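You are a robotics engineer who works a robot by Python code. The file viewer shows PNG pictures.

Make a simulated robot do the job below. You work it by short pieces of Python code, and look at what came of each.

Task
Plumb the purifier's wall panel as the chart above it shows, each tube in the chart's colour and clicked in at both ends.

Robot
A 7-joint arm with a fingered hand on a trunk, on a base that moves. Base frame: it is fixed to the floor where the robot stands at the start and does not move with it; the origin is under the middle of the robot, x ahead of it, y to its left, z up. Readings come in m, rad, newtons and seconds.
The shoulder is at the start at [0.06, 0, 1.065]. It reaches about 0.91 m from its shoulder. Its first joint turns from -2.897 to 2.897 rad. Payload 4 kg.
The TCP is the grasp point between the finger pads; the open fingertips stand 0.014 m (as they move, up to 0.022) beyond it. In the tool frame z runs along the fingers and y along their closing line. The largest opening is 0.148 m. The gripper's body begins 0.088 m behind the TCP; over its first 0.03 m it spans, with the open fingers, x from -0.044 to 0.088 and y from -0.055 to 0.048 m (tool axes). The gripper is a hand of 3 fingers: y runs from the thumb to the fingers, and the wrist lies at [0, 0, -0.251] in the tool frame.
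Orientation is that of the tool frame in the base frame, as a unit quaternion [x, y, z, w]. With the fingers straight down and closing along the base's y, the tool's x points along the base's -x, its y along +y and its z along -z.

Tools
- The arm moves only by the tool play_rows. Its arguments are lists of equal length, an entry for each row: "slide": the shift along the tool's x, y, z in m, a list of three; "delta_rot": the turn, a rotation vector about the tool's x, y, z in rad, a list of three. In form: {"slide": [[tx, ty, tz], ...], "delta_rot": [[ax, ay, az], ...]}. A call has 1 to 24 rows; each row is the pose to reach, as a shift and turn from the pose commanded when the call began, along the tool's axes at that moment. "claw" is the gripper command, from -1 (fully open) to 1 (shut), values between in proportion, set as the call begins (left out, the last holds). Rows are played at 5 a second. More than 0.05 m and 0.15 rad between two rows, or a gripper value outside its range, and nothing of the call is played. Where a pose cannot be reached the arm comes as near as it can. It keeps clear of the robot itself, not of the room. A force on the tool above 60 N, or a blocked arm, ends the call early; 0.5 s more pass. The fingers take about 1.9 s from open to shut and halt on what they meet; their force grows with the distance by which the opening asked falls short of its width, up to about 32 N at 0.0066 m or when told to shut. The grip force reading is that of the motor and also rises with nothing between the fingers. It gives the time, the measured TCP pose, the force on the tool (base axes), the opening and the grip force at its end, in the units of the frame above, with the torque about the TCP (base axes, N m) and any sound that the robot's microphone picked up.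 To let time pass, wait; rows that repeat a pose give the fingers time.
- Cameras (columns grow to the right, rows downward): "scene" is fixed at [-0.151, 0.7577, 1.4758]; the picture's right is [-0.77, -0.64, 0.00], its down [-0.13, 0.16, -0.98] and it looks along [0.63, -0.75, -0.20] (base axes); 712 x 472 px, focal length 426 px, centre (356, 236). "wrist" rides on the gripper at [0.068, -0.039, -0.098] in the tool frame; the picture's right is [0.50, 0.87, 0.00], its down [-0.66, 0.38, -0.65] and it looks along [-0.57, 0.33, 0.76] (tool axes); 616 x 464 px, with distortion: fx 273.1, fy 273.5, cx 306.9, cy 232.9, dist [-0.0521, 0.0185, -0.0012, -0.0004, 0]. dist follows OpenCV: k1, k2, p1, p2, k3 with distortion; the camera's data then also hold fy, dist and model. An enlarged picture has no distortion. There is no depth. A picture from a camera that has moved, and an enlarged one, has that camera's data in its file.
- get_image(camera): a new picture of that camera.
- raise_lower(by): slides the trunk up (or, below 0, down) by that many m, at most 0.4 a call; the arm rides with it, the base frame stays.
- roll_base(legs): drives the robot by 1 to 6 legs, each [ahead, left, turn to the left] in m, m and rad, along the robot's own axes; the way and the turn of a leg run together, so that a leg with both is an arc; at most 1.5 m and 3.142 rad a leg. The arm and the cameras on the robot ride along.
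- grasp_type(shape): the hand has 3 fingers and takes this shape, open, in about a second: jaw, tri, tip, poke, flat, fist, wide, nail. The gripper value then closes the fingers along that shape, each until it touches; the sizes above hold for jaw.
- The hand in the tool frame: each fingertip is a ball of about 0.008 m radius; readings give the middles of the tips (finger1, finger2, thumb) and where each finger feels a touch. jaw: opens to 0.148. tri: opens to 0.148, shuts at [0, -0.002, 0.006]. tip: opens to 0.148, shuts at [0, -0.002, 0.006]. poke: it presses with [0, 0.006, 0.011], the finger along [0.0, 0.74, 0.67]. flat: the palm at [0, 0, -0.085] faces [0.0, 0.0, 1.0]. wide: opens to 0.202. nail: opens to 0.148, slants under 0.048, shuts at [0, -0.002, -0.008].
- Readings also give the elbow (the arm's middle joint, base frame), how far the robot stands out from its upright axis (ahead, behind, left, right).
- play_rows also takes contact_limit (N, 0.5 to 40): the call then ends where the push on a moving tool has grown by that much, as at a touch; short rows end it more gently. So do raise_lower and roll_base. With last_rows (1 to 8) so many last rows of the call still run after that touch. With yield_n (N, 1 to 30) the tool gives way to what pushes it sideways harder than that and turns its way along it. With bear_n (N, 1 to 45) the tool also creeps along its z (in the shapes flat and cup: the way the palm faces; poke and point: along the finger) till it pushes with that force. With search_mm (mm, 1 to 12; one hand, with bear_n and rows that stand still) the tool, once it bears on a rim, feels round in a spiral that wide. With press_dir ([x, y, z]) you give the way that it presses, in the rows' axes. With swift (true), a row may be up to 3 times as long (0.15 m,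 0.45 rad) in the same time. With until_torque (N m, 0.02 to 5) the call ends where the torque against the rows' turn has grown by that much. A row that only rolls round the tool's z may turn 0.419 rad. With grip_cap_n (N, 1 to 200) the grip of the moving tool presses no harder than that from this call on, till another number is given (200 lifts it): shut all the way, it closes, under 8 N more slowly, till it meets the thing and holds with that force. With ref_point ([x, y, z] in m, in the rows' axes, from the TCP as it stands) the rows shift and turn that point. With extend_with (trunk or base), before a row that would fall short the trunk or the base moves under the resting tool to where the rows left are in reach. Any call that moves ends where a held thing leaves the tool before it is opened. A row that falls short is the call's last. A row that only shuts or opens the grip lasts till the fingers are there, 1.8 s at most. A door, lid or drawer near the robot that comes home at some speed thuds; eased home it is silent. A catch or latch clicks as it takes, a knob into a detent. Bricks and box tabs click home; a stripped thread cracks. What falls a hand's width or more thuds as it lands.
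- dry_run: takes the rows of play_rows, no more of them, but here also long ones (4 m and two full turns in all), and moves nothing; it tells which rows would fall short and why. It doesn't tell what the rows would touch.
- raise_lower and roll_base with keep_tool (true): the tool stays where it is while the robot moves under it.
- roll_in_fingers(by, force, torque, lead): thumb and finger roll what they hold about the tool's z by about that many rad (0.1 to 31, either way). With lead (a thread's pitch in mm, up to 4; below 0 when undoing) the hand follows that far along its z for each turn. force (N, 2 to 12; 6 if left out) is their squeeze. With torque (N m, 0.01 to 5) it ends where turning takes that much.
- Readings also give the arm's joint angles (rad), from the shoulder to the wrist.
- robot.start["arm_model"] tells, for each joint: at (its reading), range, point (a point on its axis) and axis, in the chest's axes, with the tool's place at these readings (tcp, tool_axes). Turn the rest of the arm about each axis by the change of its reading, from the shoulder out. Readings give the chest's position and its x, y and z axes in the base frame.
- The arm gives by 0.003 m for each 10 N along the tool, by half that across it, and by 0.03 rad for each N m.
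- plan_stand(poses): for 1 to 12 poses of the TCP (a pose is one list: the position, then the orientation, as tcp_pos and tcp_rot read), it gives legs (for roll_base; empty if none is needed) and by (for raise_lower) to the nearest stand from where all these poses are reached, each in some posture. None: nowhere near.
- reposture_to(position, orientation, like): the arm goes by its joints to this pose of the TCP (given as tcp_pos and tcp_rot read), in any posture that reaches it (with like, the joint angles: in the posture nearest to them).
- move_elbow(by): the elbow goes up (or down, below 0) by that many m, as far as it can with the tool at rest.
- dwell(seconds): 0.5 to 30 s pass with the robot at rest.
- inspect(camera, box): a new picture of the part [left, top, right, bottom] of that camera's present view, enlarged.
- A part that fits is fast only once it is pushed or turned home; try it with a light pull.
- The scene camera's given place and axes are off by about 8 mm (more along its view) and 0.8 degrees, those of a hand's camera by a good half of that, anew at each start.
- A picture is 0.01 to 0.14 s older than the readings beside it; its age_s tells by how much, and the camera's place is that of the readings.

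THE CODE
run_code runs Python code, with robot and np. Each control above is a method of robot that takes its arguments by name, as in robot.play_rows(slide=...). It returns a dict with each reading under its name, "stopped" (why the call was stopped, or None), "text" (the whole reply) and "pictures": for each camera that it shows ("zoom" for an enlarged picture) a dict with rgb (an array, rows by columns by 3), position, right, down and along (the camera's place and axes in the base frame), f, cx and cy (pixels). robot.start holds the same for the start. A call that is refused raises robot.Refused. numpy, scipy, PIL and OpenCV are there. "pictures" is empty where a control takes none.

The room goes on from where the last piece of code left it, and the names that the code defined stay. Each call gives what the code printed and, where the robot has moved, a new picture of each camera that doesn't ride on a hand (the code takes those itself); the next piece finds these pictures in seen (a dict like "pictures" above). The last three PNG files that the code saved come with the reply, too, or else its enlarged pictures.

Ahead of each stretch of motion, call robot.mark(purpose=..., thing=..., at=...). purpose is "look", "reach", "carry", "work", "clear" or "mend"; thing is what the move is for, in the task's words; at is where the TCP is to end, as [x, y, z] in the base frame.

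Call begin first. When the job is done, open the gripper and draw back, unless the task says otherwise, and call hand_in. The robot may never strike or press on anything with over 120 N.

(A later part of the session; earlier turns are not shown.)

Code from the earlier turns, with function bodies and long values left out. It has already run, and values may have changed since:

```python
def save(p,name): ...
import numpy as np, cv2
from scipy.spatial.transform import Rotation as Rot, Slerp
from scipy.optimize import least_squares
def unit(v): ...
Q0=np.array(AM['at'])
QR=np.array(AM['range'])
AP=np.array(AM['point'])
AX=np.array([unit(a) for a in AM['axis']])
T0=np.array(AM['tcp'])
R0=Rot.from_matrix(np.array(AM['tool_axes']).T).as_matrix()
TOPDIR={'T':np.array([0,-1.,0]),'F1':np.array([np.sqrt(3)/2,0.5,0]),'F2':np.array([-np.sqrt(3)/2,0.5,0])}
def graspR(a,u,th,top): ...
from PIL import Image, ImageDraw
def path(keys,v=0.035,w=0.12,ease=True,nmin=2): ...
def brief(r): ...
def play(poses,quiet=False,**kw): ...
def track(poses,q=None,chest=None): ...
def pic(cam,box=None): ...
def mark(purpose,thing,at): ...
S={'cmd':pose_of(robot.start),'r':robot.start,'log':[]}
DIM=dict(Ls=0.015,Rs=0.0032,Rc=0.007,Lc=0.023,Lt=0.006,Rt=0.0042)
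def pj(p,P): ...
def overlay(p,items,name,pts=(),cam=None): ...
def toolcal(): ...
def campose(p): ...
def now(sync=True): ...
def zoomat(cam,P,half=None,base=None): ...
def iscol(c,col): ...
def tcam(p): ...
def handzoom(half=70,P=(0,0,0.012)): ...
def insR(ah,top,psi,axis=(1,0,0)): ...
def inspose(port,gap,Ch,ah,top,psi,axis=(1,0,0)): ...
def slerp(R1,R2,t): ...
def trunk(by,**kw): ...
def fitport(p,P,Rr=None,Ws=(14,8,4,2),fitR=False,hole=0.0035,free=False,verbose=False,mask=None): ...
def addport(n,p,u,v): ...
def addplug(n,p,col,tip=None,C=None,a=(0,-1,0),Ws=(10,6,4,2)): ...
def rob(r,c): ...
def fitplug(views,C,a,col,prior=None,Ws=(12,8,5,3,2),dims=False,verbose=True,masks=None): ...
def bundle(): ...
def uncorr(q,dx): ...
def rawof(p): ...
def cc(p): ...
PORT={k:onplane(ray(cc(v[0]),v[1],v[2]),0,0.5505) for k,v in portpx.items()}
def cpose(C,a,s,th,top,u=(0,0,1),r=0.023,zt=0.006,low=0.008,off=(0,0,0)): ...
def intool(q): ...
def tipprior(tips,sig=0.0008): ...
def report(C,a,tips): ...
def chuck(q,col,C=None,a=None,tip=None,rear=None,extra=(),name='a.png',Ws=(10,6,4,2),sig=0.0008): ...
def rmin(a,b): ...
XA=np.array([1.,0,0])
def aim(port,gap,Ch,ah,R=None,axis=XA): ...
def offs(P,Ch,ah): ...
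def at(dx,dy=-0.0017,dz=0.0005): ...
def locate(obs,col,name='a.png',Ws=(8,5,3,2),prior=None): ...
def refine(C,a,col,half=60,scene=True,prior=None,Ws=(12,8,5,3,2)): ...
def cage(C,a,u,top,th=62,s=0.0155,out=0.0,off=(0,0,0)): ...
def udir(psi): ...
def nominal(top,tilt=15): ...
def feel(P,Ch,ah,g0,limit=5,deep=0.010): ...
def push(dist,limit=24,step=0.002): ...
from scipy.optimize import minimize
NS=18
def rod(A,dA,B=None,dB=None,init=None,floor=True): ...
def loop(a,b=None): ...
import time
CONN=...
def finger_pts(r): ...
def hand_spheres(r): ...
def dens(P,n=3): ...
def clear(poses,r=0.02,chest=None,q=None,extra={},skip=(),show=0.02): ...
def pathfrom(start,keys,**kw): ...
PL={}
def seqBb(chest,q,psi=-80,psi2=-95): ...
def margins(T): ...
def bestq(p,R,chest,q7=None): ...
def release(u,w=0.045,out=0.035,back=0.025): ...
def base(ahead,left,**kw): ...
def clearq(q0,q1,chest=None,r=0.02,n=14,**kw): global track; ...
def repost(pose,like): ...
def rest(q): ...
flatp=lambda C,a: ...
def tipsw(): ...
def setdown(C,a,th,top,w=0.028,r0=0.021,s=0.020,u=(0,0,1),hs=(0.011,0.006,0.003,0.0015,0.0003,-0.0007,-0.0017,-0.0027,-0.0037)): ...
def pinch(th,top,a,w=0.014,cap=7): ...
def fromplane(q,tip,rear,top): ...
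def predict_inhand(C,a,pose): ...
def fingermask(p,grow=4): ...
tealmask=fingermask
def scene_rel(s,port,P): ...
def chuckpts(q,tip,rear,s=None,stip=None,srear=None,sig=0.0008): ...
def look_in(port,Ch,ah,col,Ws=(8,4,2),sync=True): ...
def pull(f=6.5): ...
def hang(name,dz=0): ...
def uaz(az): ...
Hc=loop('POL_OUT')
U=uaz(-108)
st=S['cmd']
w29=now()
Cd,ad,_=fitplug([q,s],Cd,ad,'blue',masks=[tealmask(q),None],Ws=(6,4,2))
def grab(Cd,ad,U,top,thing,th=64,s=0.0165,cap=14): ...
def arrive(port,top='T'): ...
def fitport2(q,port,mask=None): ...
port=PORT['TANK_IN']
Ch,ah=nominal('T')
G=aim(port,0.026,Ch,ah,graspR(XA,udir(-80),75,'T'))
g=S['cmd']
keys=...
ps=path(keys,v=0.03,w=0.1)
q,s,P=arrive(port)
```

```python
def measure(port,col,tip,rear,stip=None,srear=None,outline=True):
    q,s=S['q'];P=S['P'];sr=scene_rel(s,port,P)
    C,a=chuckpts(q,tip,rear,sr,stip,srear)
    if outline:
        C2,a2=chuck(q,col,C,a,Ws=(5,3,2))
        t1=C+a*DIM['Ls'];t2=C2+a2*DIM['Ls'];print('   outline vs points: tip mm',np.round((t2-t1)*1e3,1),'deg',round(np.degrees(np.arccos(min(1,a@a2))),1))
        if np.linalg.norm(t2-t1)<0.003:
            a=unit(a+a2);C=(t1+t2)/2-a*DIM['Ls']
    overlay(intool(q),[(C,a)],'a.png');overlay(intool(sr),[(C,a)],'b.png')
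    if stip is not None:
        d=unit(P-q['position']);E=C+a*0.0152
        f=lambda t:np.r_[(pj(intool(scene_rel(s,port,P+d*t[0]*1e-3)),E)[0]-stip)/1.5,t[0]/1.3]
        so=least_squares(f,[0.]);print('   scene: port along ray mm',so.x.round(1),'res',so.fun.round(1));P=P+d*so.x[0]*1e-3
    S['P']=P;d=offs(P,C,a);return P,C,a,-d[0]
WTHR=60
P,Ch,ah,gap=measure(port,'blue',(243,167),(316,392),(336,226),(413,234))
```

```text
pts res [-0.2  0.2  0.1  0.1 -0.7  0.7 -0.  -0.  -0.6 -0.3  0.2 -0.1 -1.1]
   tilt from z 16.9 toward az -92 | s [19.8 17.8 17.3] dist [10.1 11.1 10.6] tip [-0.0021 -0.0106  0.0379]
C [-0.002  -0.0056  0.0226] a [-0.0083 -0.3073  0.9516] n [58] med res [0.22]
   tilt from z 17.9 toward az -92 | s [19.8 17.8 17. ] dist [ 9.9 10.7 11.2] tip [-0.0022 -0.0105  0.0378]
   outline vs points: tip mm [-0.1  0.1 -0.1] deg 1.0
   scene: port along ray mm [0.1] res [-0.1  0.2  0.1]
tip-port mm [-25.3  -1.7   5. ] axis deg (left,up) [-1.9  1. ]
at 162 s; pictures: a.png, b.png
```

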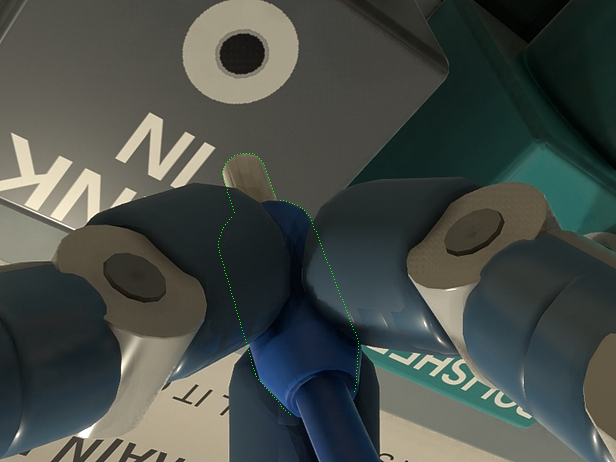

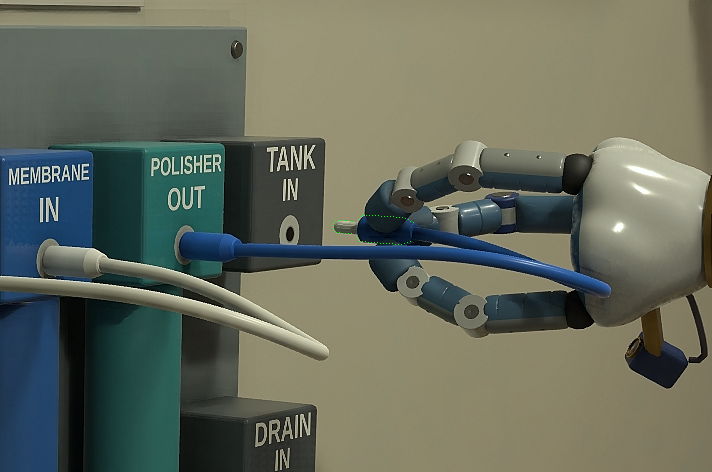

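```python
def insert(port,P,Ch,ah,gap,thing):
    mark('work',thing,aim(P,-0.016,Ch,ah)[0])
    r=feel(P,Ch,ah,gap,deep=0.0085)
    now();d=offs(P,Ch,ah)
    if d[0]<0.0035:
        print('NOT IN THE HOLE');look_in(port,Ch,ah,None);return False
    r=push(0.016-d[0]+0.008)
    if not r.get('heard') and not r['stopped']: r=push(0.004,limit=12)
    ok=bool(r.get('heard'))
    if ok: r=pull(5.5)
    look_in(port,Ch,ah,None,sync=False);print('SNAP' if ok else 'NO SNAP');return ok
insert(port,P,Ch,ah,gap,'blue tube: push the stem into TANK IN')
```

```text
t 165.7 stop stopped in row 12: the force on the tool changed by as much as was asked; the commanded pose now lies on the row's line, as far along as the tool got | p [ 0.5183 -0.3858  1.3719] dcmd mm [0. 0. 0.] deg [0. 0. 0.] | F [-0.6, 0.0, -0.6] M [0.0, -0.02, -0.01] | w 0.0108 gf 21.4 | q [-1.408, -0.733, -1.211, 1.55, -0.117, 0.372, -2.307]
    {'touch': [[0.0036, 0.0042, 0.0057], [-0.0079, 0.0039, 0.0048], [-0.0022, -0.0065, 0.0052]], "joints allow a turn about the tool's z of": [6.283, -1.396], 'stopped in row 12': "the force on the tool changed by as much as was asked; the commanded pose now lies on the row's line, as far along as the tool got"}
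cam-pose [ 0.5196 -0.3846  1.3734] vs cmd mm [1.3 1.2 1.5] deg [-0.11  0.02  0.04] vs read [1.3 1.2 1.5] tips [[0.0074, 0.0038, 0.005], [-0.0107, 0.0056, 0.0075], [-0.0007, -0.011, 0.0031]]
tip-port mm [ 6.9 -0.3 -0.1] axis deg (left,up) [-0.1  0.2]
t 167.8 stop None | p [ 0.53   -0.3858  1.373 ] dcmd mm [-6.7 -1.2 -0.4] deg [-0.12 -0.11  0.22] | F [-15.6, -0.4, -1.7] M [-0.02, 0.01, 0.05] | w 0.0113 gf 21.0 | q [-1.466, -0.73, -1.255, 1.51, -0.126, 0.375, -2.309]
    {'touch': [[0.0028, 0.0047, 0.005], [-0.0065, 0.005, 0.0052], [-0.0019, -0.006, 0.0053]], "joints allow a turn about the tool's z of": [6.109, -1.396], 'heard': 'snap'}
t 169.1 stop None | p [ 0.5273 -0.3852  1.3721] dcmd mm [ 2.8 -0.6 -1.3] deg [-0.13 -0.06 -0.12] | F [6.7, -1.6, 2.1] M [0.01, -0.03, -0.05] | w 0.0108 gf 21.0 | q [-1.44, -0.728, -1.234, 1.531, -0.126, 0.368, -2.302]
    {'mean force': [6.52, -1.15, 1.19], 'touch': [[0.0035, 0.0025, 0.0053], [-0.0077, 0.0042, 0.0044], [-0.0025, -0.0068, 0.0061]], "joints allow a turn about the tool's z of": [6.283, -1.396]}
   moved back mm 2.7
cam-pose [ 0.5276 -0.384   1.3735] vs cmd mm [3.1 0.5 0.1] deg [-0.1  -0.1  -0.17] vs read [0.3 1.2 1.4] tips [[0.0083, 0.0053, 0.0056], [-0.0111, 0.0062, 0.0051], [0.0001, -0.0122, 0.0037]]
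tip-port mm [14.9  0.1  0.1] axis deg (left,up) [-0.2  0.3]
SNAP
at 169 s; pictures: scene, a.png, b.png
```

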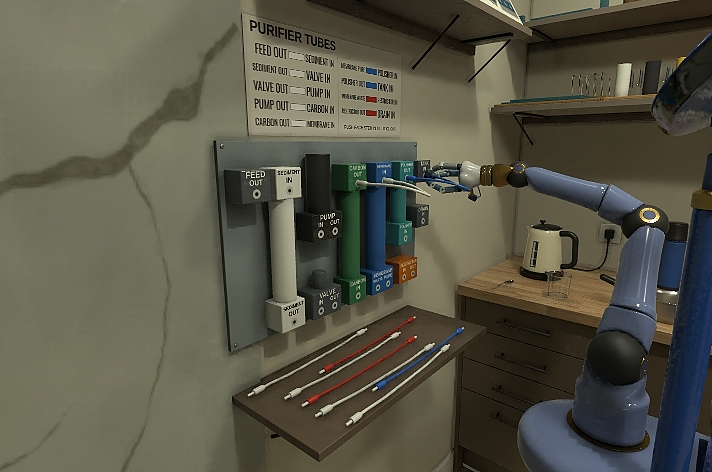

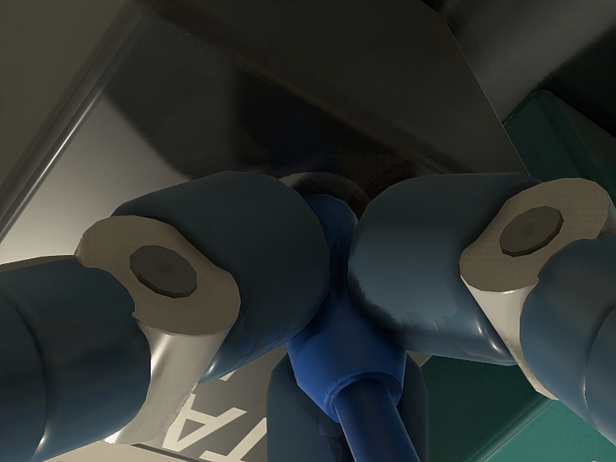

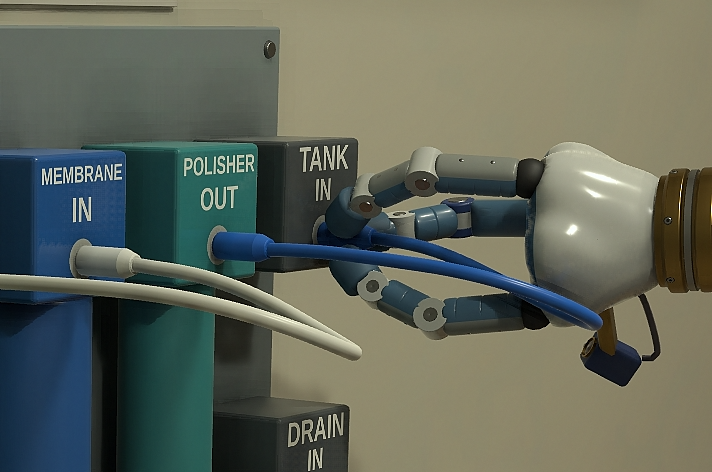

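```python
lib9 = r'''
class Tube:
    def __init__(s,P,mu=0.6,Lg=0.165,mp=0.16):
        s.n=24;s.h=np.r_[[0.358/24]*24,0.03,0.0155];s.k=Lg**3;s.mu=mu
        s.m=np.r_[[0.358/24]*23,0.358/48+mp*0.4,mp*0.55,mp*0.05];s.rad=np.r_[[0.0032]*23,0.0055,0.0067,0.003]
        L=np.r_[0,np.cumsum(np.linalg.norm(np.diff(P,axis=0),axis=1))];t=np.r_[0,np.cumsum(s.h)]
        Q=np.stack([np.interp(t*L[-1]/t[-1],L,P[:,i]) for i in range(3)],1);d=np.diff(Q,axis=0);s.d=(d/np.linalg.norm(d,axis=1)[:,None])[:25];s.P=Q[1:];s.N=np.zeros(26)
    def sdf(s,P):
        lo=np.array([0.342,-0.432,0.90]);hi=np.array([0.70,0.287,0.92]);a=lo-P;b=P-hi;d=np.maximum(a,b);sg=np.where(b>a,1.,-1.)
        o=np.maximum(d,0);n=np.linalg.norm(o,axis=1);j=d.argmax(1)
        G=np.where(n[:,None]>0,o*sg/np.maximum(n,1e-12)[:,None],np.eye(3)[j]*sg);return n+np.minimum(d.max(1),0),G
    def step(s,A,dA,it=2):
        P0=s.P.copy();K=150.
        for _ in range(it):
            def f(x):
                v=x.reshape(-1,3);nv=np.linalg.norm(v,axis=1)[:,None];d=v/nv;D=np.vstack([d,d[-1]]);P=A+np.cumsum(D*s.h[:,None],0)
                dd=np.diff(np.vstack([dA,d]),axis=0);w=np.r_[2,[1]*23,2][:,None]*s.k/s.h[0]
                E=0.5*(w*dd**2).sum()+(s.m*(P[:,2]-0.9)).sum()+0.05*((nv-1)**2).sum();gd=w*dd;gd[:-1]-=(w*dd)[1:]
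                sd,G=s.sdf(P);pen=np.maximum(s.rad-sd,0);E+=0.5*K*(pen**2).sum();gP=-K*pen[:,None]*G;gP[:,2]+=s.m
                u=P-P0;u=u-s.G*(u*s.G).sum(1)[:,None] if hasattr(s,'G') else u*0;un=np.sqrt((u**2).sum(1)+1e-7);E+=(s.mu*s.N*un).sum();gP+=(s.mu*s.N/un)[:,None]*u
                gD=np.cumsum(gP[::-1],0)[::-1]*s.h[:,None];gd=gd+gD[:25];gd[-1]+=gD[25]
                g=(gd-d*(gd*d).sum(1)[:,None])/nv+0.1*(nv-1)*d;s._=(P,K*pen,G,d);return E,g.ravel()
            r=minimize(f,s.d.ravel(),jac=True,method='L-BFGS-B',options=dict(maxiter=400,ftol=1e-13,gtol=1e-8));f(r.x)
            P,N,G,d=s._;s.N=0.5*(s.N+N);s.G=G;s.d=d
        s.P=P;s.A=A;return P
    def follow(s,poses,Ch,ah):
        out=[]
        for p,R in poses: s.step(p+R@(Ch-ah*0.03),-R@ah);out.append(s.P[-1].copy())
        return np.array(out)
    def plug(s): return s.P[-2].copy(),s.d[-1].copy()
    def curve(s): return np.vstack([s.A,s.P])
def settle(t,name):
    for i in range(3): t.step(PORT[name]+unit([-1,0,-0.1])*0.03,unit([-1,0,-0.1]))
    return t
'''
open('lib9.py','w').write(lib9); exec(lib9)
for Lg,mp in ((0.15,0.1),(0.165,0.16),(0.16,0.2),(0.18,0.3)):
    t=Tube(loop('CARBON_OUT')[1:],Lg=Lg,mp=mp);settle(t,'CARBON_OUT');print(Lg,mp,t.P[-3],t.P[-1])
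print('seen rear [0.3906 1.0759] tip [0.3871 1.031]')
```

```text
0.15 0.1 [ 0.3784 -0.0673  1.0674] [ 0.3717 -0.0673  1.0224]
0.165 0.16 [ 0.371  -0.0673  1.0714] [ 0.3639 -0.0673  1.0264]
0.16 0.2 [ 0.3869 -0.0673  1.0649] [ 0.382  -0.0673  1.0197]
0.18 0.3 [ 0.3775 -0.0673  1.0695] [ 0.3718 -0.0673  1.0243]
seen rear [0.3906 1.0759] tip [0.3871 1.031]
at 169 s; pictures: none, as the robot has not moved
```

```python
lib9=lib9.replace('0.358','0.351').replace('Lg=0.165,mp=0.16','Lg=0.16,mp=0.2');open('lib9.py','w').write(lib9);exec(lib9)
LT=0.351;HS=LT/NS;LOOPS={k:loop(*v) for k,v in CONN.items()};DONE=['W0','Bb']
t=Tube(loop('CARBON_OUT')[1:]);settle(t,'CARBON_OUT');print(t.P[-3],t.P[-1])
def edge_state(x,side,xfar=None,yaw=0):
    """plug pose when it overhangs the shelf's end by 0.082, and the tube behind it"""
    ye=-0.432 if side<0 else 0.287;hd=np.array([np.sin(np.radians(yaw)),side*np.cos(np.radians(yaw)),0])
    a=hd*np.cos(np.radians(21.7))-np.array([0,0,np.sin(np.radians(21.7))]);C=np.array([x,ye+side*0.0803,0.8957])
    xf=x if xfar is None else xfar
    return C,a,np.array([C-a*0.03,[x,ye,0.924],[(x+xf)/2,ye-side*0.15,0.924],[xf,ye-side*0.30,0.925],[xf,ye-side*0.345,0.9266]])
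def simcarry(curve,start,ps,port,top,mu=0.6,show=True):
    Ch,ah=nominal(top,18);t=Tube(curve,mu=mu);t.follow([start],Ch,ah)
    fin=[aim(PORT[port],g,Ch,ah,ps[-1][1]) for g in (0.012,0,-0.016)]
    tr=t.follow(ps+fin,Ch,ah);settle(t,port);C,a=t.plug()
    if show: print('   tip track',np.round(tr[::3],2).tolist(),'\n   rest C',C,'a',a)
    return t
C,a,curve=edge_state(0.48,-1,0.535);E=cage(C,a,(0,0,1),'T',th=63)
port=PORT['DRAIN_IN'];Ch,ah=nominal('T',16)
G=aim(port,0.026,Ch,ah,graspR(XA,udir(-30),74,'T'))
def pitch(R,deg): return Rot.from_rotvec([0,-np.radians(deg),0]).as_matrix()@R
plans={'low':[(E[0]+[-0.005,0,0.08],E[1]),(np.array([0.475,-0.46,1.18]),slerp(E[1],G[1],0.3)),(np.array([0.46,-0.40,1.24]),slerp(E[1],G[1],0.9)),G],
'high':[(E[0]+[-0.005,0,0.08],E[1]),(np.array([0.48,-0.50,1.25]),slerp(E[1],G[1],0.2)),(np.array([0.49,-0.46,1.26]),slerp(E[1],G[1],0.7)),(np.array([0.48,-0.41,1.235]),G[1]),G]}
for k,keys in plans.items():
  ps=pathfrom(E,keys,v=0.03,w=0.1);print(k,len(ps))
  for mu in (0.4,0.9): t=simcarry(curve,E,ps,'DRAIN_IN','T',mu)
```

```text
[ 0.3859 -0.0673  1.0725] [ 0.3806 -0.0673  1.0273]
low 21
   tip track [[0.54, -0.1, 0.93], [0.53, -0.11, 0.92], [0.51, -0.14, 0.92], [0.43, -0.19, 0.92], [0.36, -0.23, 0.92], [0.31, -0.35, 0.9], [0.32, -0.38, 0.9], [0.33, -0.38, 0.9]] 
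   rest C [ 0.3356 -0.3829  0.9186] a [-0.3134  0.002  -0.9496]
   tip track [[0.54, -0.1, 0.93], [0.54, -0.11, 0.92], [0.52, -0.14, 0.92], [0.47, -0.19, 0.92], [0.41, -0.22, 0.92], [0.39, -0.24, 0.92], [0.38, -0.25, 0.92], [0.38, -0.25, 0.92]] 
   rest C [ 0.3713 -0.2736  0.9348] a [-0.0583  0.4971 -0.8657]
high 25
   tip track [[0.54, -0.1, 0.93], [0.53, -0.11, 0.92], [0.51, -0.16, 0.92], [0.46, -0.24, 0.92], [0.38, -0.33, 0.94], [0.35, -0.36, 0.94], [0.33, -0.38, 0.93], [0.32, -0.4, 0.91], [0.33, -0.38, 0.89], [0.33, -0.38, 0.91]] 
   rest C [ 0.3356 -0.3829  0.9186] a [-0.3134  0.002  -0.9496]
   tip track [[0.54, -0.1, 0.93], [0.53, -0.11, 0.92], [0.52, -0.16, 0.92], [0.47, -0.24, 0.92], [0.38, -0.33, 0.94], [0.35, -0.36, 0.94], [0.33, -0.38, 0.93], [0.32, -0.4, 0.91], [0.33, -0.38, 0.89], [0.33, -0.38, 0.91]] 
   rest C [ 0.3356 -0.3823  0.919 ] a [-0.3086  0.0044 -0.9512]
at 169 s; pictures: none, as the robot has not moved
```

```python
Ch,ah=nominal('T',16)
for pt in (0,20,35,50):
    t=Tube(loop('CARBON_OUT')[1:]+[0,0,1]);d=np.array([-np.cos(np.radians(pt)),0,-np.sin(np.radians(pt))])
    for i in range(2):t.step(np.array([0.5,0,2.3]),d)
    print(pt,'tip rel rear',t.P[-1]-[0.5,0,2.3])
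def posed(tip,R): return np.array(tip)-R@(Ch+ah*DIM['Ls']),R
for pname,yl in (('DRAIN_IN',-0.405),('POL_IN',-0.30)):
  port=PORT[pname];G=aim(port,0.026,Ch,ah,graspR(XA,udir(-30),74,'T'))
  for pt,xt in ((30,0.525),(40,0.52)):
    Ru=pitch(G[1],pt);zt=1.335 if pt==30 else 1.345
    keys=[(E[0]+[-0.005,0,0.08],E[1]),(np.array([0.48,-0.52,1.26]),slerp(E[1],Ru,0.25)),posed([xt,-0.47,zt],slerp(E[1],Ru,0.85)),posed([xt,yl,zt],Ru),posed([xt,yl,port[2]+0.02],Ru),G]
    ps=pathfrom(E,keys,v=0.03,w=0.1);print(pname,pt,len(ps));clear(ps,r=0.012,q=[-0.337,0.826,-0.775,1.527,-0.215,0.82,-1.614])
    for mu in (0.4,0.9): t=simcarry(curve,E,ps,pname,'T',mu)
```

```text
0 tip rel rear [-0.148   0.     -0.3392]
20 tip rel rear [-0.1191 -0.     -0.3613]
35 tip rel rear [-0.0955  0.     -0.3746]
50 tip rel rear [-0.0705  0.     -0.3848]
DRAIN_IN 30 33
  n 33 q end [-0.46 -0.17 -0.92  1.97 -1.69 -0.53 -1.2 ] err 0.0000 lim 0.43@j4 |q6|min 0.02 dq 0.21 | shelf 11@0 F2, Bb -36@10 wrist
   tip track [[0.54, -0.1, 0.93], [0.53, -0.12, 0.92], [0.51, -0.16, 0.92], [0.45, -0.25, 0.92], [0.38, -0.36, 0.94], [0.36, -0.39, 0.95], [0.36, -0.41, 0.95], [0.36, -0.42, 0.95], [0.38, -0.41, 0.94], [0.38, -0.41, 0.88], [0.38, -0.41, 0.88], [0.38, -0.41, 0.88]] 
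   rest C [ 0.3832 -0.4049  0.8964] a [-0.1951 -0.0731 -0.9781]
   tip track [[0.54, -0.1, 0.93], [0.53, -0.12, 0.92], [0.51, -0.16, 0.92], [0.46, -0.25, 0.92], [0.38, -0.36, 0.94], [0.36, -0.39, 0.95], [0.36, -0.41, 0.95], [0.36, -0.42, 0.95], [0.38, -0.41, 0.94], [0.38, -0.41, 0.88], [0.38, -0.41, 0.88], [0.38, -0.41, 0.88]] 
   rest C [ 0.3818 -0.4092  0.8967] a [-0.2051 -0.0872 -0.9749]
DRAIN_IN 40 35
  n 35 q end [-0.95 -0.43 -1.18  1.97 -2.13 -0.24 -0.94] err 0.0180 lim 0.05@j5 |q6|min 0.01 dq 0.59 | shelf 11@0 F2, Bb -40@9 wrist
   tip track [[0.54, -0.1, 0.93], [0.53, -0.12, 0.92], [0.5, -0.17, 0.92], [0.44, -0.26, 0.92], [0.38, -0.36, 0.93], [0.36, -0.39, 0.95], [0.36, -0.41, 0.95], [0.37, -0.42, 0.95], [0.39, -0.41, 0.94], [0.4, -0.41, 0.86], [0.4, -0.41, 0.86], [0.4, -0.41, 0.86], [0.4, -0.41, 0.88]] 
   rest C [ 0.4031 -0.41    0.8951] a [-0.073  -0.0896 -0.9933]
   tip track [[0.54, -0.1, 0.93], [0.53, -0.12, 0.92], [0.51, -0.17, 0.92], [0.46, -0.25, 0.92], [0.38, -0.36, 0.93], [0.36, -0.39, 0.95], [0.36, -0.41, 0.95], [0.37, -0.42, 0.95], [0.39, -0.41, 0.94], [0.39, -0.41, 0.86], [0.39, -0.41, 0.86], [0.39, -0.42, 0.86], [0.4, -0.42, 0.88]] 
   rest C [ 0.3969 -0.4138  0.8955] a [-0.1155 -0.1023 -0.988 ]
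POL_IN 30 35
  n 35 q end [-0.49 -0.24 -0.66  2.18 -1.1  -0.28 -1.74] err 0.0000 lim 0.23@j4 |q6|min 0.01 dq 0.17 | shelf 11@0 F2, Bb -35@9 wrist
   tip track [[0.54, -0.1, 0.93], [0.53, -0.12, 0.92], [0.5, -0.16, 0.92], [0.44, -0.25, 0.92], [0.38, -0.36, 0.94], [0.36, -0.39, 0.95], [0.36, -0.41, 0.95], [0.37, -0.4, 0.95], [0.38, -0.35, 0.94], [0.39, -0.31, 0.88], [0.39, -0.31, 0.83], [0.39, -0.31, 0.83], [0.39, -0.31, 0.84]] 
   rest C [ 0.3887 -0.3111  0.859 ] a [-0.1085 -0.0593 -0.9923]
   tip track [[0.54, -0.1, 0.93], [0.53, -0.12, 0.92], [0.51, -0.16, 0.92], [0.46, -0.25, 0.92], [0.38, -0.36, 0.94], [0.36, -0.39, 0.95], [0.36, -0.41, 0.95], [0.37, -0.4, 0.95], [0.38, -0.35, 0.94], [0.38, -0.32, 0.88], [0.38, -0.32, 0.83], [0.38, -0.32, 0.83], [0.39, -0.32, 0.84]] 
   rest C [ 0.3829 -0.3223  0.8598] a [-0.1403 -0.0885 -0.9861]
POL_IN 40 38
  n 38 q end [-1.49 -0.96 -1.04  2.18 -1.91  0.61 -1.4 ] err 0.0235 lim 0.05@j5 |q6|min 0.17 dq 0.48 | shelf 11@0 F2, Bb -42@9 wrist
   tip track [[0.54, -0.1, 0.93], [0.53, -0.12, 0.92], [0.51, -0.16, 0.92], [0.45, -0.25, 0.92], [0.38, -0.36, 0.93], [0.37, -0.39, 0.95], [0.36, -0.41, 0.95], [0.37, -0.41, 0.95], [0.39, -0.37, 0.95], [0.36, -0.32, 0.92], [0.39, -0.31, 0.83], [0.4, -0.31, 0.83], [0.4, -0.31, 0.83], [0.39, -0.31, 0.83]] 
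   rest C [ 0.396  -0.3133  0.8585] a [-0.0782 -0.0642 -0.9949]
   tip track [[0.54, -0.1, 0.93], [0.53, -0.12, 0.92], [0.51, -0.16, 0.92], [0.47, -0.25, 0.92], [0.39, -0.36, 0.93], [0.37, -0.39, 0.95], [0.36, -0.41, 0.95], [0.37, -0.41, 0.95], [0.39, -0.37, 0.95], [0.4, -0.33, 0.92], [0.39, -0.32, 0.83], [0.4, -0.32, 0.83], [0.4, -0.32, 0.83], [0.39, -0.32, 0.83]] 
   rest C [ 0.3985 -0.3232  0.8586] a [-0.0808 -0.0893 -0.9927]
at 169 s; pictures: none, as the robot has not moved
```

```python
D0=unit([-1,0,-0.1])
def lean(name,mu=0.3):
    A=PORT[name]+D0*0.03;t=Tube(loop('CARBON_OUT')[1:]-PORT['CARBON_OUT']+PORT[name]+[-0.07,0,0],mu=mu)
    for dx in np.linspace(-0.07,0,19): t.step(A+[dx,0,0],D0,it=1)
    t.step(A,D0);return t
def stand(name,dx,dy=0,mu=0.6):
    A=PORT[name]+D0*0.03;dz=1.275-PORT[name][2];t=Tube(loop('CARBON_OUT')[1:]-PORT['CARBON_OUT']+PORT[name]+[dx,dy,dz],mu=mu)
    for k in np.linspace(1,0,int(dz/0.003)+4): t.step(A+np.array([dx,dy,dz])*k,D0,it=2)
    t.step(A,D0);return t
for n in ('PUMP_OUT','DRAIN_IN','POL_IN','MEM_PURE'):
    t=lean(n);C,a=t.plug();print(n,'lean C',C,'a',a,'grip pt',C-a*0.016)
for n in ('DRAIN_IN','POL_IN'):
  for dx in (0,0.04):
    for mu in (0.3,0.6,1.0):
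        t=stand(n,dx,mu=mu);C,a=t.plug();print(n,dx,mu,'tip',t.P[-1],'a',a,'grip pt',C-a*0.016,'min x',t.P[:,0].min().round(3))
s0=pic('scene',[340,150,500,250]);im=Image.fromarray(s0['rgb']);d=ImageDraw.Draw(im)
for k in ('W0',): 
    for x,y in pj(cc(s0),LOOPS[k]):d.ellipse((x-2,y-2,x+2,y+2),outline=(255,0,255))
im.save('a.png')
```

```text
PUMP_OUT lean C [0.3663 0.0194 0.938 ] a [-0.179  -0.     -0.9839] grip pt [0.3692 0.0194 0.9538]
DRAIN_IN lean C [ 0.3357 -0.3834  0.9182] a [-0.3181 -0.     -0.9481] grip pt [ 0.3408 -0.3834  0.9333]
POL_IN lean C [ 0.3272 -0.2883  0.8825] a [-0.3294  0.     -0.9442] grip pt [ 0.3324 -0.2883  0.8976]
MEM_PURE lean C [ 0.2894 -0.2021  0.7897] a [-0.3514 -0.     -0.9362] grip pt [ 0.295  -0.2021  0.8047]
DRAIN_IN 0 0.3 tip [ 0.3661 -0.3834  0.9198] a [ 0.1382 -0.     -0.9904] grip pt [ 0.3618 -0.3834  0.951 ] min x 0.355
DRAIN_IN 0 0.6 tip [ 0.3753 -0.3834  0.9197] a [ 0.1955  0.     -0.9807] grip pt [ 0.3692 -0.3834  0.9506] min x 0.359
DRAIN_IN 0 1.0 tip [ 0.3777 -0.3834  0.9197] a [ 0.2097  0.     -0.9778] grip pt [ 0.3711 -0.3834  0.9505] min x 0.36
DRAIN_IN 0.04 0.3 tip [ 0.396  -0.3834  0.9197] a [ 0.3112 -0.     -0.9503] grip pt [ 0.3862 -0.3834  0.9497] min x 0.366
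DRAIN_IN 0.04 0.6 tip [ 0.4103 -0.3834  0.9198] a [ 0.3815  0.     -0.9244] grip pt [ 0.3983 -0.3834  0.9489] min x 0.371
DRAIN_IN 0.04 1.0 tip [ 0.4129 -0.3834  0.9198] a [ 0.3931 -0.     -0.9195] grip pt [ 0.4005 -0.3834  0.9487] min x 0.372
POL_IN 0 0.3 tip [ 0.362  -0.2883  0.9188] a [ 0.3879 -0.     -0.9217] grip pt [ 0.3498 -0.2883  0.9478] min x 0.328
POL_IN 0 0.6 tip [ 0.3734 -0.2883  0.9188] a [ 0.4503  0.     -0.8929] grip pt [ 0.3593 -0.2883  0.9469] min x 0.332
POL_IN 0 1.0 tip [ 0.3767 -0.2883  0.9188] a [ 0.4673  0.     -0.8841] grip pt [ 0.362  -0.2883  0.9467] min x 0.333
POL_IN 0.04 0.3 tip [ 0.398  -0.2883  0.9189] a [ 0.568  0.    -0.823] grip pt [ 0.3801 -0.2883  0.9448] min x 0.342
POL_IN 0.04 0.6 tip [ 0.4112 -0.2883  0.9189] a [ 0.6229  0.     -0.7823] grip pt [ 0.3916 -0.2883  0.9436] min x 0.347
POL_IN 0.04 1.0 tip [ 0.4143 -0.2883  0.9189] a [ 0.635  -0.     -0.7725] grip pt [ 0.3943 -0.2883  0.9433] min x 0.348
at 169 s; pictures: a.png
```

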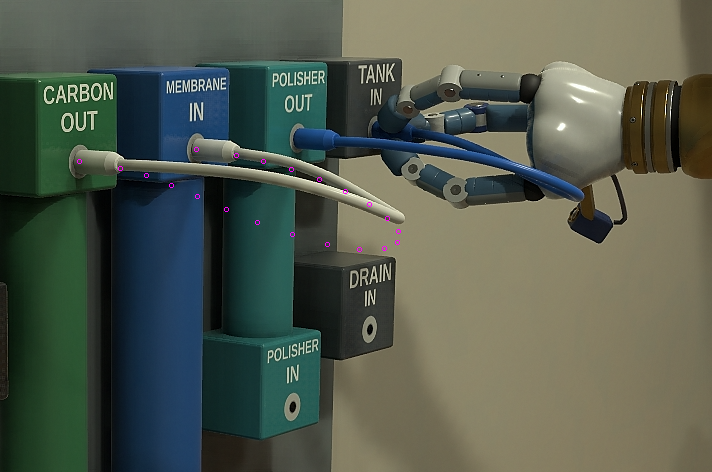

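```python
lib9=lib9.replace('lo=np.array([0.342,-0.432,0.90])','lo=np.array([0.342,-0.432,0.70])');open('lib9.py','w').write(lib9);exec(lib9)
def yawR(R,deg): return Rot.from_rotvec([0,0,np.radians(deg)]).as_matrix()@R
def simcarry(curve,start,ps,port,top,mu=0.6,show=True,sub=3,every=4):
    Ch,ah=nominal(top,18);t=Tube(curve,mu=mu);t.follow([start],Ch,ah)
    fin=[aim(PORT[port],g,Ch,ah,ps[-1][1]) for g in (0.012,0,-0.016)];al=[start]+ps+fin;tr=[]
    for a_,b_ in zip(al[:-1],al[1:]):
        for k in np.arange(1,sub+1)/sub:
            p=a_[0]*(1-k)+b_[0]*k;R=slerp(a_[1],b_[1],k);t.step(p+R@(Ch-ah*0.03),-R@ah,it=1)
        tr.append(t.P[-1].copy())
    settle(t,port);C,a=t.plug()
    if show: print('   mu',mu,'tip',np.round(np.array(tr)[::every],2).tolist(),'rest C',np.round(C,3),'a',np.round(a,2))
    return t
port=PORT['DRAIN_IN'];qE=[-0.337,0.826,-0.775,1.527,-0.215,0.82,-1.614]
for psi in (-45,):
  G=aim(port,0.026,Ch,ah,graspR(XA,udir(psi),74,'T'))
  for yy,zz_ in ((-0.56,1.22),(-0.60,1.20),(-0.58,1.25)):
    keys=[(E[0]+[-0.005,-0.01,0.08],E[1]),(np.array([0.49,yy,zz_]),yawR(G[1],-70)),(np.array([0.51,yy+0.01,zz_]),yawR(G[1],-45)),(np.array([0.485,-0.45,1.23]),yawR(G[1],-10)),G]
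    ps=pathfrom(E,keys,v=0.03,w=0.1);print(psi,yy,zz_);clear(ps,r=0.012,q=qE)
    for mu in (0.3,0.6,1.0): t=simcarry(curve,E,ps,'DRAIN_IN','T',mu)
```

```text
-45 -0.56 1.22
  n 25 q end [-1.33  0.16 -2.05  1.98 -1.42 -0.94 -1.03] err 0.0000 lim 0.52@j3 |q6|min 0.02 dq 0.17 | shelf 12@0 F1
   mu 0.3 tip [[0.54, -0.1, 0.93], [0.52, -0.14, 0.92], [0.48, -0.21, 0.92], [0.44, -0.31, 0.92], [0.43, -0.32, 0.92], [0.43, -0.31, 0.92], [0.42, -0.31, 0.92]] rest C [ 0.415 -0.317  0.934] a [ 0.35  0.36 -0.87]
   mu 0.6 tip [[0.54, -0.1, 0.93], [0.52, -0.14, 0.92], [0.5, -0.21, 0.92], [0.46, -0.31, 0.92], [0.45, -0.31, 0.92], [0.45, -0.31, 0.92], [0.45, -0.31, 0.92]] rest C [ 0.44  -0.318  0.933] a [ 0.46  0.33 -0.82]
   mu 1.0 tip [[0.54, -0.1, 0.93], [0.53, -0.14, 0.92], [0.5, -0.21, 0.92], [0.47, -0.31, 0.92], [0.46, -0.31, 0.92], [0.46, -0.31, 0.92], [0.46, -0.31, 0.92]] rest C [ 0.451 -0.317  0.933] a [ 0.5   0.33 -0.8 ]
-45 -0.6 1.2
  n 25 q end [-0.79 -0.25 -1.21  1.98 -1.68 -0.53 -1.04] err 0.0000 lim 0.58@j4 |q6|min 0.00 dq 0.15 | shelf 12@0 F1
   mu 0.3 tip [[0.53, -0.1, 0.93], [0.52, -0.15, 0.92], [0.48, -0.23, 0.92], [0.44, -0.32, 0.92], [0.43, -0.33, 0.92], [0.43, -0.32, 0.92], [0.43, -0.32, 0.92]] rest C [ 0.419 -0.327  0.934] a [ 0.39  0.31 -0.87]
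   mu 0.6 tip [[0.54, -0.1, 0.93], [0.52, -0.15, 0.92], [0.49, -0.23, 0.92], [0.46, -0.32, 0.92], [0.46, -0.33, 0.92], [0.45, -0.33, 0.92], [0.45, -0.32, 0.92]] rest C [ 0.444 -0.329  0.933] a [ 0.5   0.28 -0.82]
   mu 1.0 tip [[0.54, -0.1, 0.93], [0.52, -0.15, 0.92], [0.5, -0.23, 0.92], [0.47, -0.32, 0.92], [0.47, -0.33, 0.92], [0.47, -0.32, 0.92], [0.46, -0.32, 0.92]] rest C [ 0.455 -0.329  0.933] a [ 0.53  0.27 -0.8 ]
-45 -0.58 1.25
  n 25 q end [-1.3  -0.95 -1.12  1.98 -1.22  0.32 -1.93] err 0.0000 lim 0.51@j2 |q6|min 0.01 dq 0.21 | shelf 12@0 F1, Bb 3@10 wrist
   mu 0.3 tip [[0.54, -0.1, 0.93], [0.52, -0.15, 0.92], [0.47, -0.23, 0.92], [0.43, -0.38, 0.92], [0.42, -0.39, 0.92], [0.41, -0.39, 0.92], [0.41, -0.39, 0.92]] rest C [ 0.405 -0.39   0.934] a [ 0.38 -0.04 -0.92]
   mu 0.6 tip [[0.54, -0.1, 0.93], [0.52, -0.15, 0.92], [0.49, -0.23, 0.92], [0.44, -0.38, 0.92], [0.43, -0.39, 0.92], [0.43, -0.39, 0.92], [0.43, -0.39, 0.92]] rest C [ 0.422 -0.389  0.934] a [ 0.46 -0.03 -0.89]
   mu 1.0 tip [[0.54, -0.1, 0.93], [0.53, -0.15, 0.92], [0.5, -0.23, 0.92], [0.45, -0.38, 0.92], [0.44, -0.39, 0.92], [0.44, -0.39, 0.92], [0.44, -0.39, 0.92]] rest C [ 0.429 -0.388  0.933] a [ 0.49 -0.03 -0.87]
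at 169 s; pictures: none, as the robot has not moved
```

```python
def hdir(side,yaw): return np.array([np.sin(np.radians(yaw)),side*np.cos(np.radians(yaw)),0])
def ppose(C,a,hd,th,top,s=0.018,h=0.0,r=0.021):
    """pinch pose with the hand heading hd (may be skew to the plug)"""
    R=graspR(hd,[0,0,1],th,top);return np.array(C)-unit(a)*s+[0,0,0.0022+h]-R@(-TOPDIR[top]*r/2+[0,0,0.0055]),R
def edgepose(x,side,top,yaw=0,th=63):
    C,a,_=edge_state(x,side,yaw=yaw);return cage(C,a,(0,0,1),top,th=th,s=0.0155,out=-0.001)
def uside(a,psi):
    """side of the hand that becomes psi after the plug is pitched up to +x without roll"""
    return rmin(XA,unit(a))@udir(psi)
C8,a8=PL['T8R'];qn=np.array(S['r']['joint angles']);ch=np.array(S['r']['chest position'])
for cz in (1.02,0.94,0.88):
    chest=np.r_[ch[:2],cz];print('chest',cz)
    hd=hdir(-1,24);A=ppose(C8,a8,hd,52,'T',h=0.02);B=ppose(C8,a8,hd,52,'T')
    st=(S['cmd'][0]-XA*0.028+udir(-80)*0.04+[0,0,cz-ch[2]],S['cmd'][1])
    q=clear(pathfrom(st,[(np.array([0.47,-0.47,1.15]),slerp(st[1],A[1],0.2)),(np.array([0.50,-0.37,0.99]),slerp(st[1],A[1],0.9)),(A[0]+[-0.01,0,0.01],A[1]),A]),chest=chest,q=qn,r=0.024)
    E=edgepose(0.48,-1,'T',yaw=3)
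    q=clear([B]+pathfrom(B,[(B[0]+[-0.003,-0.005,0.006],B[1]),(np.array([0.485,-0.42,0.945]),slerp(B[1],E[1],0.5)),(E[0]+[-0.003,0.005,0.035],E[1]),(E[0]+[0,0,0.008],E[1])],v=0.02)+[E],chest=chest,q=q,r=0.016)
    Ch,ah=nominal('T',16);port=PORT['DRAIN_IN'];G=aim(port,0.026,Ch,ah,graspR(XA,udir(-45),74,'T'))
    keys=[(E[0]+[-0.005,-0.01,0.08],E[1]),(np.array([0.49,-0.585,1.245]),yawR(G[1],-70)),(np.array([0.51,-0.575,1.245]),yawR(G[1],-45)),(np.array([0.485,-0.45,1.23]),yawR(G[1],-10)),G]
    q=clear(pathfrom(E,keys,v=0.033,w=0.11)+[aim(port,-0.016,Ch,ah,G[1])],chest=chest,q=q,r=0.012)
    Cd=np.array([0.42,-0.389,0.934]);ad=unit([0.45,-0.03,-0.89]);U=uside(ad,-120);g=cage(Cd,ad,U,'T',th=64,out=0.04);st=(G[0]+[0.015,-0.03,0.03],G[1])
    own=stand('DRAIN_IN',0.05).curve()
    q=clear(pathfrom(st,[(np.array([0.45,-0.50,1.23]),slerp(st[1],g[1],0.3)),(g[0]+U*0.04+[0,0,0.08],slerp(st[1],g[1],0.95)),g]),chest=chest,q=q,r=0.03,extra={'own':own})
    g=cage(Cd,ad,U,'T',th=64);port=PORT['RES_OUT'];G=aim(port,0.026,Ch,ah,graspR(XA,udir(-120),74,'T'))
    q=clear([g]+pathfrom(g,[(g[0]+[0,0.01,0.08],slerp(g[1],G[1],0.4)),(G[0]-XA*0.03,G[1]),G])+[aim(port,-0.016,Ch,ah,G[1])],chest=chest,q=q,r=0.012)
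```

```text
chest 1.02
  n 19 q end [-2.81 -0.76 -2.31  1.6  -1.5   1.44 -1.02] err 0.0000 lim 0.05@j1 |q6|min 0.06 dq 0.77 | shelf 19@18 F1, blocks 11@18 palm, Bb 7@1 F2
  n 15 q end [-2.44 -0.78 -2.35  1.62 -1.36  1.3  -1.02] err 0.0000 lim 0.05@j1 |q6|min 1.30 dq 0.04 | shelf 1@14 F2
  n 24 q end [-1.33 -0.63 -1.37  1.86 -2.81 -0.13 -0.17] err 0.0000 lim 0.05@j5 |q6|min 0.02 dq 0.56 | shelf 11@0 F2, blocks 3@23 T, Bb 9@9 wrist
  n 17 q end [-1.43 -0.52 -2.03  2.12 -2.61 -0.56  0.87] err 0.0000 lim 0.08@j5 |q6|min 0.30 dq 0.09 | shelf 6@16 T
  n 13 q end [-1.58 -1.42 -1.4   2.23 -2.81  0.43  0.4 ] err 0.0231 lim 0.05@j5 |q6|min 0.01 dq 0.23 | shelf 11@0 T, blocks 3@12 T
chest 0.94
  n 17 q end [-0.67  0.58 -0.64  1.5  -0.66  0.98 -1.51] err 0.0000 lim 0.63@j4 |q6|min 0.32 dq 0.21 | shelf 19@16 F1, blocks 11@16 palm, Bb 16@0 F2
  n 15 q end [-0.28  0.61 -0.66  1.54 -0.42  0.91 -1.63] err 0.0000 lim 0.93@j4 |q6|min 0.91 dq 0.06 | shelf 1@14 F2
  n 24 q end [-1.33 -0.55 -1.32  1.64  0.07  0.33 -2.95] err 0.0000 lim 0.05@j7 |q6|min 0.13 dq 0.83 | shelf 11@0 F2, blocks 3@23 T, Bb 9@9 wrist
  n 17 q end [-1.22 -0.44 -1.76  2.01  0.41  0.73 -2.03] err 0.0000 lim 0.07@j7 |q6|min 0.49 dq 0.08 | shelf 6@16 T
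  n 13 q end [-1.61 -1.41 -1.34  2.21  0.14 -0.46 -2.56] err 0.0000 lim 0.05@j2 |q6|min 0.05 dq 0.17 | shelf 11@0 T, blocks 3@12 T
chest 0.88
  n 16 q end [-0.71  0.55 -0.74  1.38 -0.56  1.08 -1.67] err 0.0000 lim 0.66@j7 |q6|min 0.48 dq 0.14 | shelf 19@15 F1, blocks 11@15 palm
  n 15 q end [-0.34  0.57 -0.77  1.44 -0.34  1.03 -1.77] err 0.0000 lim 0.93@j6 |q6|min 1.03 dq 0.06 | shelf 1@14 F2
  n 24 q end [-1.38 -0.45 -1.38  1.43  0.16  0.5  -2.95] err 0.0000 lim 0.05@j7 |q6|min 0.32 dq 0.90 | shelf 11@0 F2, blocks 3@23 T, Bb 9@9 wrist
  n 17 q end [-1.12 -0.33 -1.68  1.9   0.48  0.91 -1.99] err 0.0000 lim 0.08@j7 |q6|min 0.66 dq 0.08 | shelf 6@16 T
  n 13 q end [-1.61 -1.31 -1.22  2.13  0.4  -0.43 -2.69] err 0.0000 lim 0.15@j2 |q6|min 0.04 dq 0.21 | shelf 11@0 T, blocks 3@12 T
at 169 s; pictures: none, as the robot has not moved
```

```python
lib10 = r'''
KX=np.array([[[0,-a[2],a[1]],[a[2],0,-a[0]],[-a[1],a[0],0]] for a in AX]);KX2=KX@KX;I3=np.eye(3)
def fk(q,chest=(0,0,1.065),full=False):
    d=np.asarray(q)-Q0;Ri=I3+np.sin(d)[:,None,None]*KX+(1-np.cos(d))[:,None,None]*KX2
    R=I3;t=np.array(chest,float);pts=np.empty((7,3));axs=np.empty((7,3))
    for i in range(7):
        pts[i]=R@AP[i]+t;axs[i]=R@AX[i];R=R@Ri[i];t=pts[i]-R@AP[i]
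    if full: return R@T0+t,R@R0,pts,axs
    return R@T0+t,R@R0
def logR(M):
    v=np.array([M[2,1]-M[1,2],M[0,2]-M[2,0],M[1,0]-M[0,1]])/2;s=np.sqrt(v@v);c=(M[0,0]+M[1,1]+M[2,2]-1)/2
    return v*(np.arctan2(s,c)/s) if s>1e-9 else v
def jac(pp,pts,axs):
    r=pp-pts;return np.array([axs[:,1]*r[:,2]-axs[:,2]*r[:,1],axs[:,2]*r[:,0]-axs[:,0]*r[:,2],axs[:,0]*r[:,1]-axs[:,1]*r[:,0],0.3*axs[:,0],0.3*axs[:,1],0.3*axs[:,2]])
I6=np.eye(6)
def ik(p,R,q,chest=(0,0,1.065),it=25,margin=0.05,center=0.0):
    q=np.array(q,float);lo=QR[:,0]+margin;hi=QR[:,1]-margin
    for k in range(it):
        pp,RR,pts,axs=fk(q,chest,True);e=np.concatenate([p-pp,0.3*logR(R@RR.T)])
        if e@e<1e-8: break
        J=jac(pp,pts,axs);W=np.ones(7)
        for _ in range(3):
            Jw=J*W;dq=Jw.T@np.linalg.solve(Jw@Jw.T+1e-5*I6,e)
            bad=((q>=hi-1e-6)&(dq>0))|((q<=lo+1e-6)&(dq<0))
            if not bad.any(): break
            W[bad]=0
        m=np.abs(dq).max()
        if m>0.3:dq*=0.3/m
        q=np.clip(q+dq,lo,hi)
    return q,np.linalg.norm(e[:3]),np.linalg.norm(e[3:])/0.3
def swings(pose,chest,angles=(-75,-55,-35,-15,0,15,35,55,75),flips=(1,-1)):
    """postures for a pose by elbow swing (deg, + to the left)"""
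    p,R=pose;sh=np.array(chest)+[0.06,0,0];W=p-R[:,2]*0.251;d=np.linalg.norm(W-sh);out=[]
    if d>0.652: return out
    n=(W-sh)/d;l1,l2=0.3385,0.324;x=(d*d+l1*l1-l2*l2)/(2*d);h=np.sqrt(max(l1*l1-x*x,0));up=unit(np.array([0,0,1.])-n*n[2]);lf=np.cross(up,n)
    for an in angles:
        El=sh+n*x+h*(up*np.cos(np.radians(an))+lf*np.sin(np.radians(an)));e=El-sh
        q4=np.pi-np.arccos((l1*l1+l2*l2-d*d)/(2*l1*l2))
        for sg in (1,-1):
            q=np.zeros(7);q[0]=-np.arctan2(e[1]*sg,e[0]*sg);q[1]=sg*np.arccos(e[2]/l1);q[3]=q4
            if abs(q[0])>2.2: continue
            _,_,pts,axs=fk(q,chest,True);u=axs[2];f0=unit((pts[5]-pts[3])-u*(u@(pts[5]-pts[3])));f1=unit((W-El)-u*(u@(W-El)));q[2]=np.arctan2(np.cross(f0,f1)@u,f0@f1)
            if abs(q[2])>2.4: continue
            for fl in flips:
                qq=q.copy();qq[5]=fl*0.5;_,RR,pts,axs=fk(qq,chest,True);u=axs[4];z=R[:,2];qq[5]=fl*np.arccos(np.clip(u@z,-1,1))
                f0=unit(RR[:,2]-u*(u@RR[:,2]));f1=unit(z-u*(u@z));qq[4]=np.arctan2(np.cross(f0,f1)@u,f0@f1)
                _,RR,pts,axs=fk(qq,chest,True);u=axs[6];qq[6]=np.arctan2(np.cross(RR[:,0],R[:,0])@u,RR[:,0]@R[:,0])
                if (qq>QR[:,1]-0.1).any() or (qq<QR[:,0]+0.1).any(): continue
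                qq,e1,e2=ik(p,R,qq,chest)
                if e1<1e-3 and e2<3e-3: out.append((an,qq))
    return out
def score(T):
    mg=np.minimum(T[:,:7]-QR[:,0],QR[:,1]-T[:,:7]).min();dq=np.abs(np.diff(T[:,:7],axis=0)).max()
    return min(mg,0.5)-2*max(0,dq-0.2)-100*T[:,7].max()-max(0,0.3-abs(T[-1,5]))-0.3*max(0,0.15-np.abs(T[:,5]).min())/0.15-0.3*max(0,-T[:,1].min()-0.7)
def bestpost(ps,chest,n=1,**kw):
    out=[(score(track(ps,q,chest)),an,q) for an,q in swings(ps[0],chest,**kw)];out.sort(key=lambda x:-x[0]);return out[:n]
'''
open('lib10.py','w').write(lib10); exec(lib10)
def pickpath(C,a,hd,th,top,xe,side,yawe):
    B=ppose(C,a,hd,th,top);E=edgepose(xe,side,top,yaw=yawe)
    ye=-0.432 if side<0 else 0.287
    return B,E,[B]+pathfrom(B,[(B[0]+[0,side*0.005,0.006],B[1]),(np.array([xe+0.2*(B[0][0]-xe),ye-side*0.01,0.946]),slerp(B[1],E[1],0.5)),(E[0]+[0,-side*0.003,0.035],E[1]),(E[0]+[0,0,0.006],E[1])],v=0.02)+[E]
def P1(psi=-45):
    B,E,ps=pickpath(C8,a8,hdir(-1,24),52,'T',0.48,-1,3);Ch,ah=nominal('T',16);port=PORT['DRAIN_IN'];G=aim(port,0.026,Ch,ah,graspR(XA,udir(psi),74,'T'))
    keys=[(E[0]+[-0.005,-0.01,0.08],E[1]),(np.array([0.49,-0.585,1.245]),yawR(G[1],-70)),(np.array([0.51,-0.575,1.245]),yawR(G[1],-45)),(np.array([0.485,-0.45,1.23]),yawR(G[1],-10)),G]
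    return ps+pathfrom(E,keys,v=0.033,w=0.11)+[aim(port,g,Ch,ah,G[1]) for g in (0.005,-0.016)]
def P2(Cd,ad,pname,psi,top):
    Ch,ah=nominal(top,16);U=uside(ad,psi);g=cage(Cd,ad,U,top,th=64);port=PORT[pname];G=aim(port,0.026,Ch,ah,graspR(XA,udir(psi),74,top))
    return [cage(Cd,ad,U,top,th=64,out=0.04),g]+pathfrom(g,[(g[0]+[0,0,0.08],slerp(g[1],G[1],0.4)),(G[0]-XA*0.03,G[1]),G])+[aim(port,g,Ch,ah,G[1]) for g in (0.005,-0.016)]
cands={'P1_-45':P1(-45),'P1_-15':P1(-15),'P2T':P2([0.42,-0.389,0.934],unit([0.45,-0.03,-0.89]),'RES_OUT',-120,'T'),'P2F':P2([0.42,-0.389,0.934],unit([0.45,-0.03,-0.89]),'RES_OUT',-120,'F1'),
'P4T':P2([0.40,-0.29,0.932],unit([0.6,0,-0.8]),'MEM_PURE',120,'T'),'P4F':P2([0.40,-0.29,0.932],unit([0.6,0,-0.8]),'MEM_PURE',120,'F1')}
t0=time.time()
for bx,by in ((-0.086,-0.246),(-0.1,-0.42),(-0.16,-0.35)):
  for cz in (0.9,1.02,1.12):
    chest=(bx,by,cz);print(chest,end=' ')
    for k,ps in cands.items():
        b=bestpost(ps,chest);print('|',k,'%.2f@%d%s'%(b[0][0],b[0][1],'+' if b[0][2][5]>0 else '-') if b else 'none',end=' ')
    print(round(time.time()-t0))
```

```text
(-0.086, -0.246, 0.9) | P1_-45 0.20@-55- | P1_-15 0.20@-55- | P2T 0.23@0- | P2F 0.23@0+ | P4T 0.08@-55- | P4F 0.08@-55+ 2
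(-0.086, -0.246, 1.02) | P1_-45 0.28@-55- | P1_-15 0.35@-35+ | P2T 0.10@55- | P2F 0.10@55+ | P4T none | P4F none 4
(-0.086, -0.246, 1.12) | P1_-45 0.14@-55- | P1_-15 0.29@-55+ | P2T 0.10@15- | P2F 0.10@15+ | P4T none | P4F none 5
(-0.1, -0.42, 0.9) | P1_-45 0.49@15+ | P1_-15 0.49@35+ | P2T 0.13@55- | P2F 0.13@55- | P4T 0.38@0- | P4F 0.38@0+ 8
(-0.1, -0.42, 1.02) | P1_-45 0.17@15+ | P1_-15 0.12@-55- | P2T -2.25@35- | P2F -2.24@35- | P4T 0.21@0- | P4F 0.21@0+ 12
(-0.1, -0.42, 1.12) | P1_-45 0.21@-55+ | P1_-15 0.21@-55- | P2T -3.31@75- | P2F -3.31@75- | P4T 0.18@0- | P4F 0.18@0+ 17
(-0.16, -0.35, 0.9) | P1_-45 0.13@-55- | P1_-15 0.12@-55- | P2T 0.32@55- | P2F 0.32@55- | P4T 0.39@0- | P4F 0.39@0+ 19
(-0.16, -0.35, 1.02) | P1_-45 0.28@35+ | P1_-15 0.24@-55- | P2T 0.19@75- | P2F 0.19@75- | P4T 0.22@-55- | P4F 0.22@-55- 22
(-0.16, -0.35, 1.12) | P1_-45 0.30@-55- | P1_-15 0.33@-55- | P2T 0.16@75- | P2F 0.16@75- | P4T 0.19@-15- | P4F 0.19@-15+ 24
at 169 s; pictures: none, as the robot has not moved
```

```python
p=pic('scene');Image.fromarray(p['rgb']).resize((1424,944),Image.LANCZOS).save('a.png')
w=pic('wrist');Image.fromarray(w['rgb']).save('b.png')
print(PL);print(CONN);print(LOOPS.keys(),DONE);brief(S['r']);print(S['r']['chest position'],S['r']['robot x, y, heading'])
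print(QR)
```

```text
{'T9L': (array([0.5873, 0.2538, 0.9266]), array([-0.0433,  0.9991,  0.    ])), 'T7L': (array([0.5159, 0.2082, 0.9266]), array([0.0025, 1.    , 0.    ])), 'T5L': (array([0.4664, 0.2013, 0.9266]), array([0.0065, 1.    , 0.    ])), 'T3L': (array([0.4188, 0.2075, 0.9266]), array([0.0455, 0.999 , 0.    ])), 'T1L': (array([0.3528, 0.1867, 0.9266]), array([-0.0265,  0.9996,  0.    ])), 'T8L': (array([0.5345, 0.0823, 0.9266]), array([-0.0224,  0.9997,  0.    ])), 'T6L': (array([0.4907, 0.0579, 0.9266]), array([0.0024, 1.    , 0.    ])), 'T2L': (array([0.3881, 0.0576, 0.9266]), array([0.0072, 1.    , 0.    ])), 'T8R': (array([ 0.545 , -0.3285,  0.9266]), array([ 0.0374, -0.9993,  0.    ])), 'T6R': (array([ 0.4903, -0.3532,  0.9266]), array([ 0.0191, -0.9998,  0.    ])), 'T2R': (array([ 0.3881, -0.3533,  0.9266]), array([ 0.0129, -0.9999,  0.    ])), 'T9R': (array([ 0.6064, -0.1568,  0.9266]), array([ 0.0532, -0.9986,  0.    ]))}
{'W0': ('CARBON_OUT', 'MEM_IN'), 'Wa': ('FEED_OUT', 'SED_IN'), 'Wb': ('SED_OUT', 'VALVE_IN'), 'Wc': ('VALVE_OUT', 'PUMP_IN'), 'Wd': ('PUMP_OUT', 'CARBON_IN'), 'Ba': ('MEM_PURE', 'POL_IN'), 'Bb': ('POL_OUT', 'TANK_IN'), 'Ra': ('MEM_WASTE', 'RES_IN'), 'Rb': ('RES_OUT', 'DRAIN_IN')}
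dict_keys(['W0', 'Wa', 'Wb', 'Wc', 'Wd', 'Ba', 'Bb', 'Ra', 'Rb']) ['W0', 'Bb']
t 169.1 stop None | p [ 0.5273 -0.3852  1.3721] dcmd mm [ 2.8 -0.6 -1.3] deg [-0.13 -0.06 -0.12] | F [6.7, -1.6, 2.1] M [0.01, -0.03, -0.05] | w 0.0108 gf 21.0 | q [-1.44, -0.728, -1.234, 1.531, -0.126, 0.368, -2.302]
    {'mean force': [6.52, -1.15, 1.19], 'touch': [[0.0035, 0.0025, 0.0053], [-0.0077, 0.0042, 0.0044], [-0.0025, -0.0068, 0.0061]], "joints allow a turn about the tool's z of": [6.283, -1.396]}
[-0.085, -0.2458, 1.0203] [-0.0829, -0.2487, 0.003]
[[-2.8623  2.8623]
 [-1.4661  2.0595]
 [-2.5656  2.5656]
 [ 0.0349  2.5656]
 [-2.8623  2.8623]
 [-2.0071  2.0071]
 [-3.002   3.002 ]]
at 169 s; pictures: a.png, b.png
```

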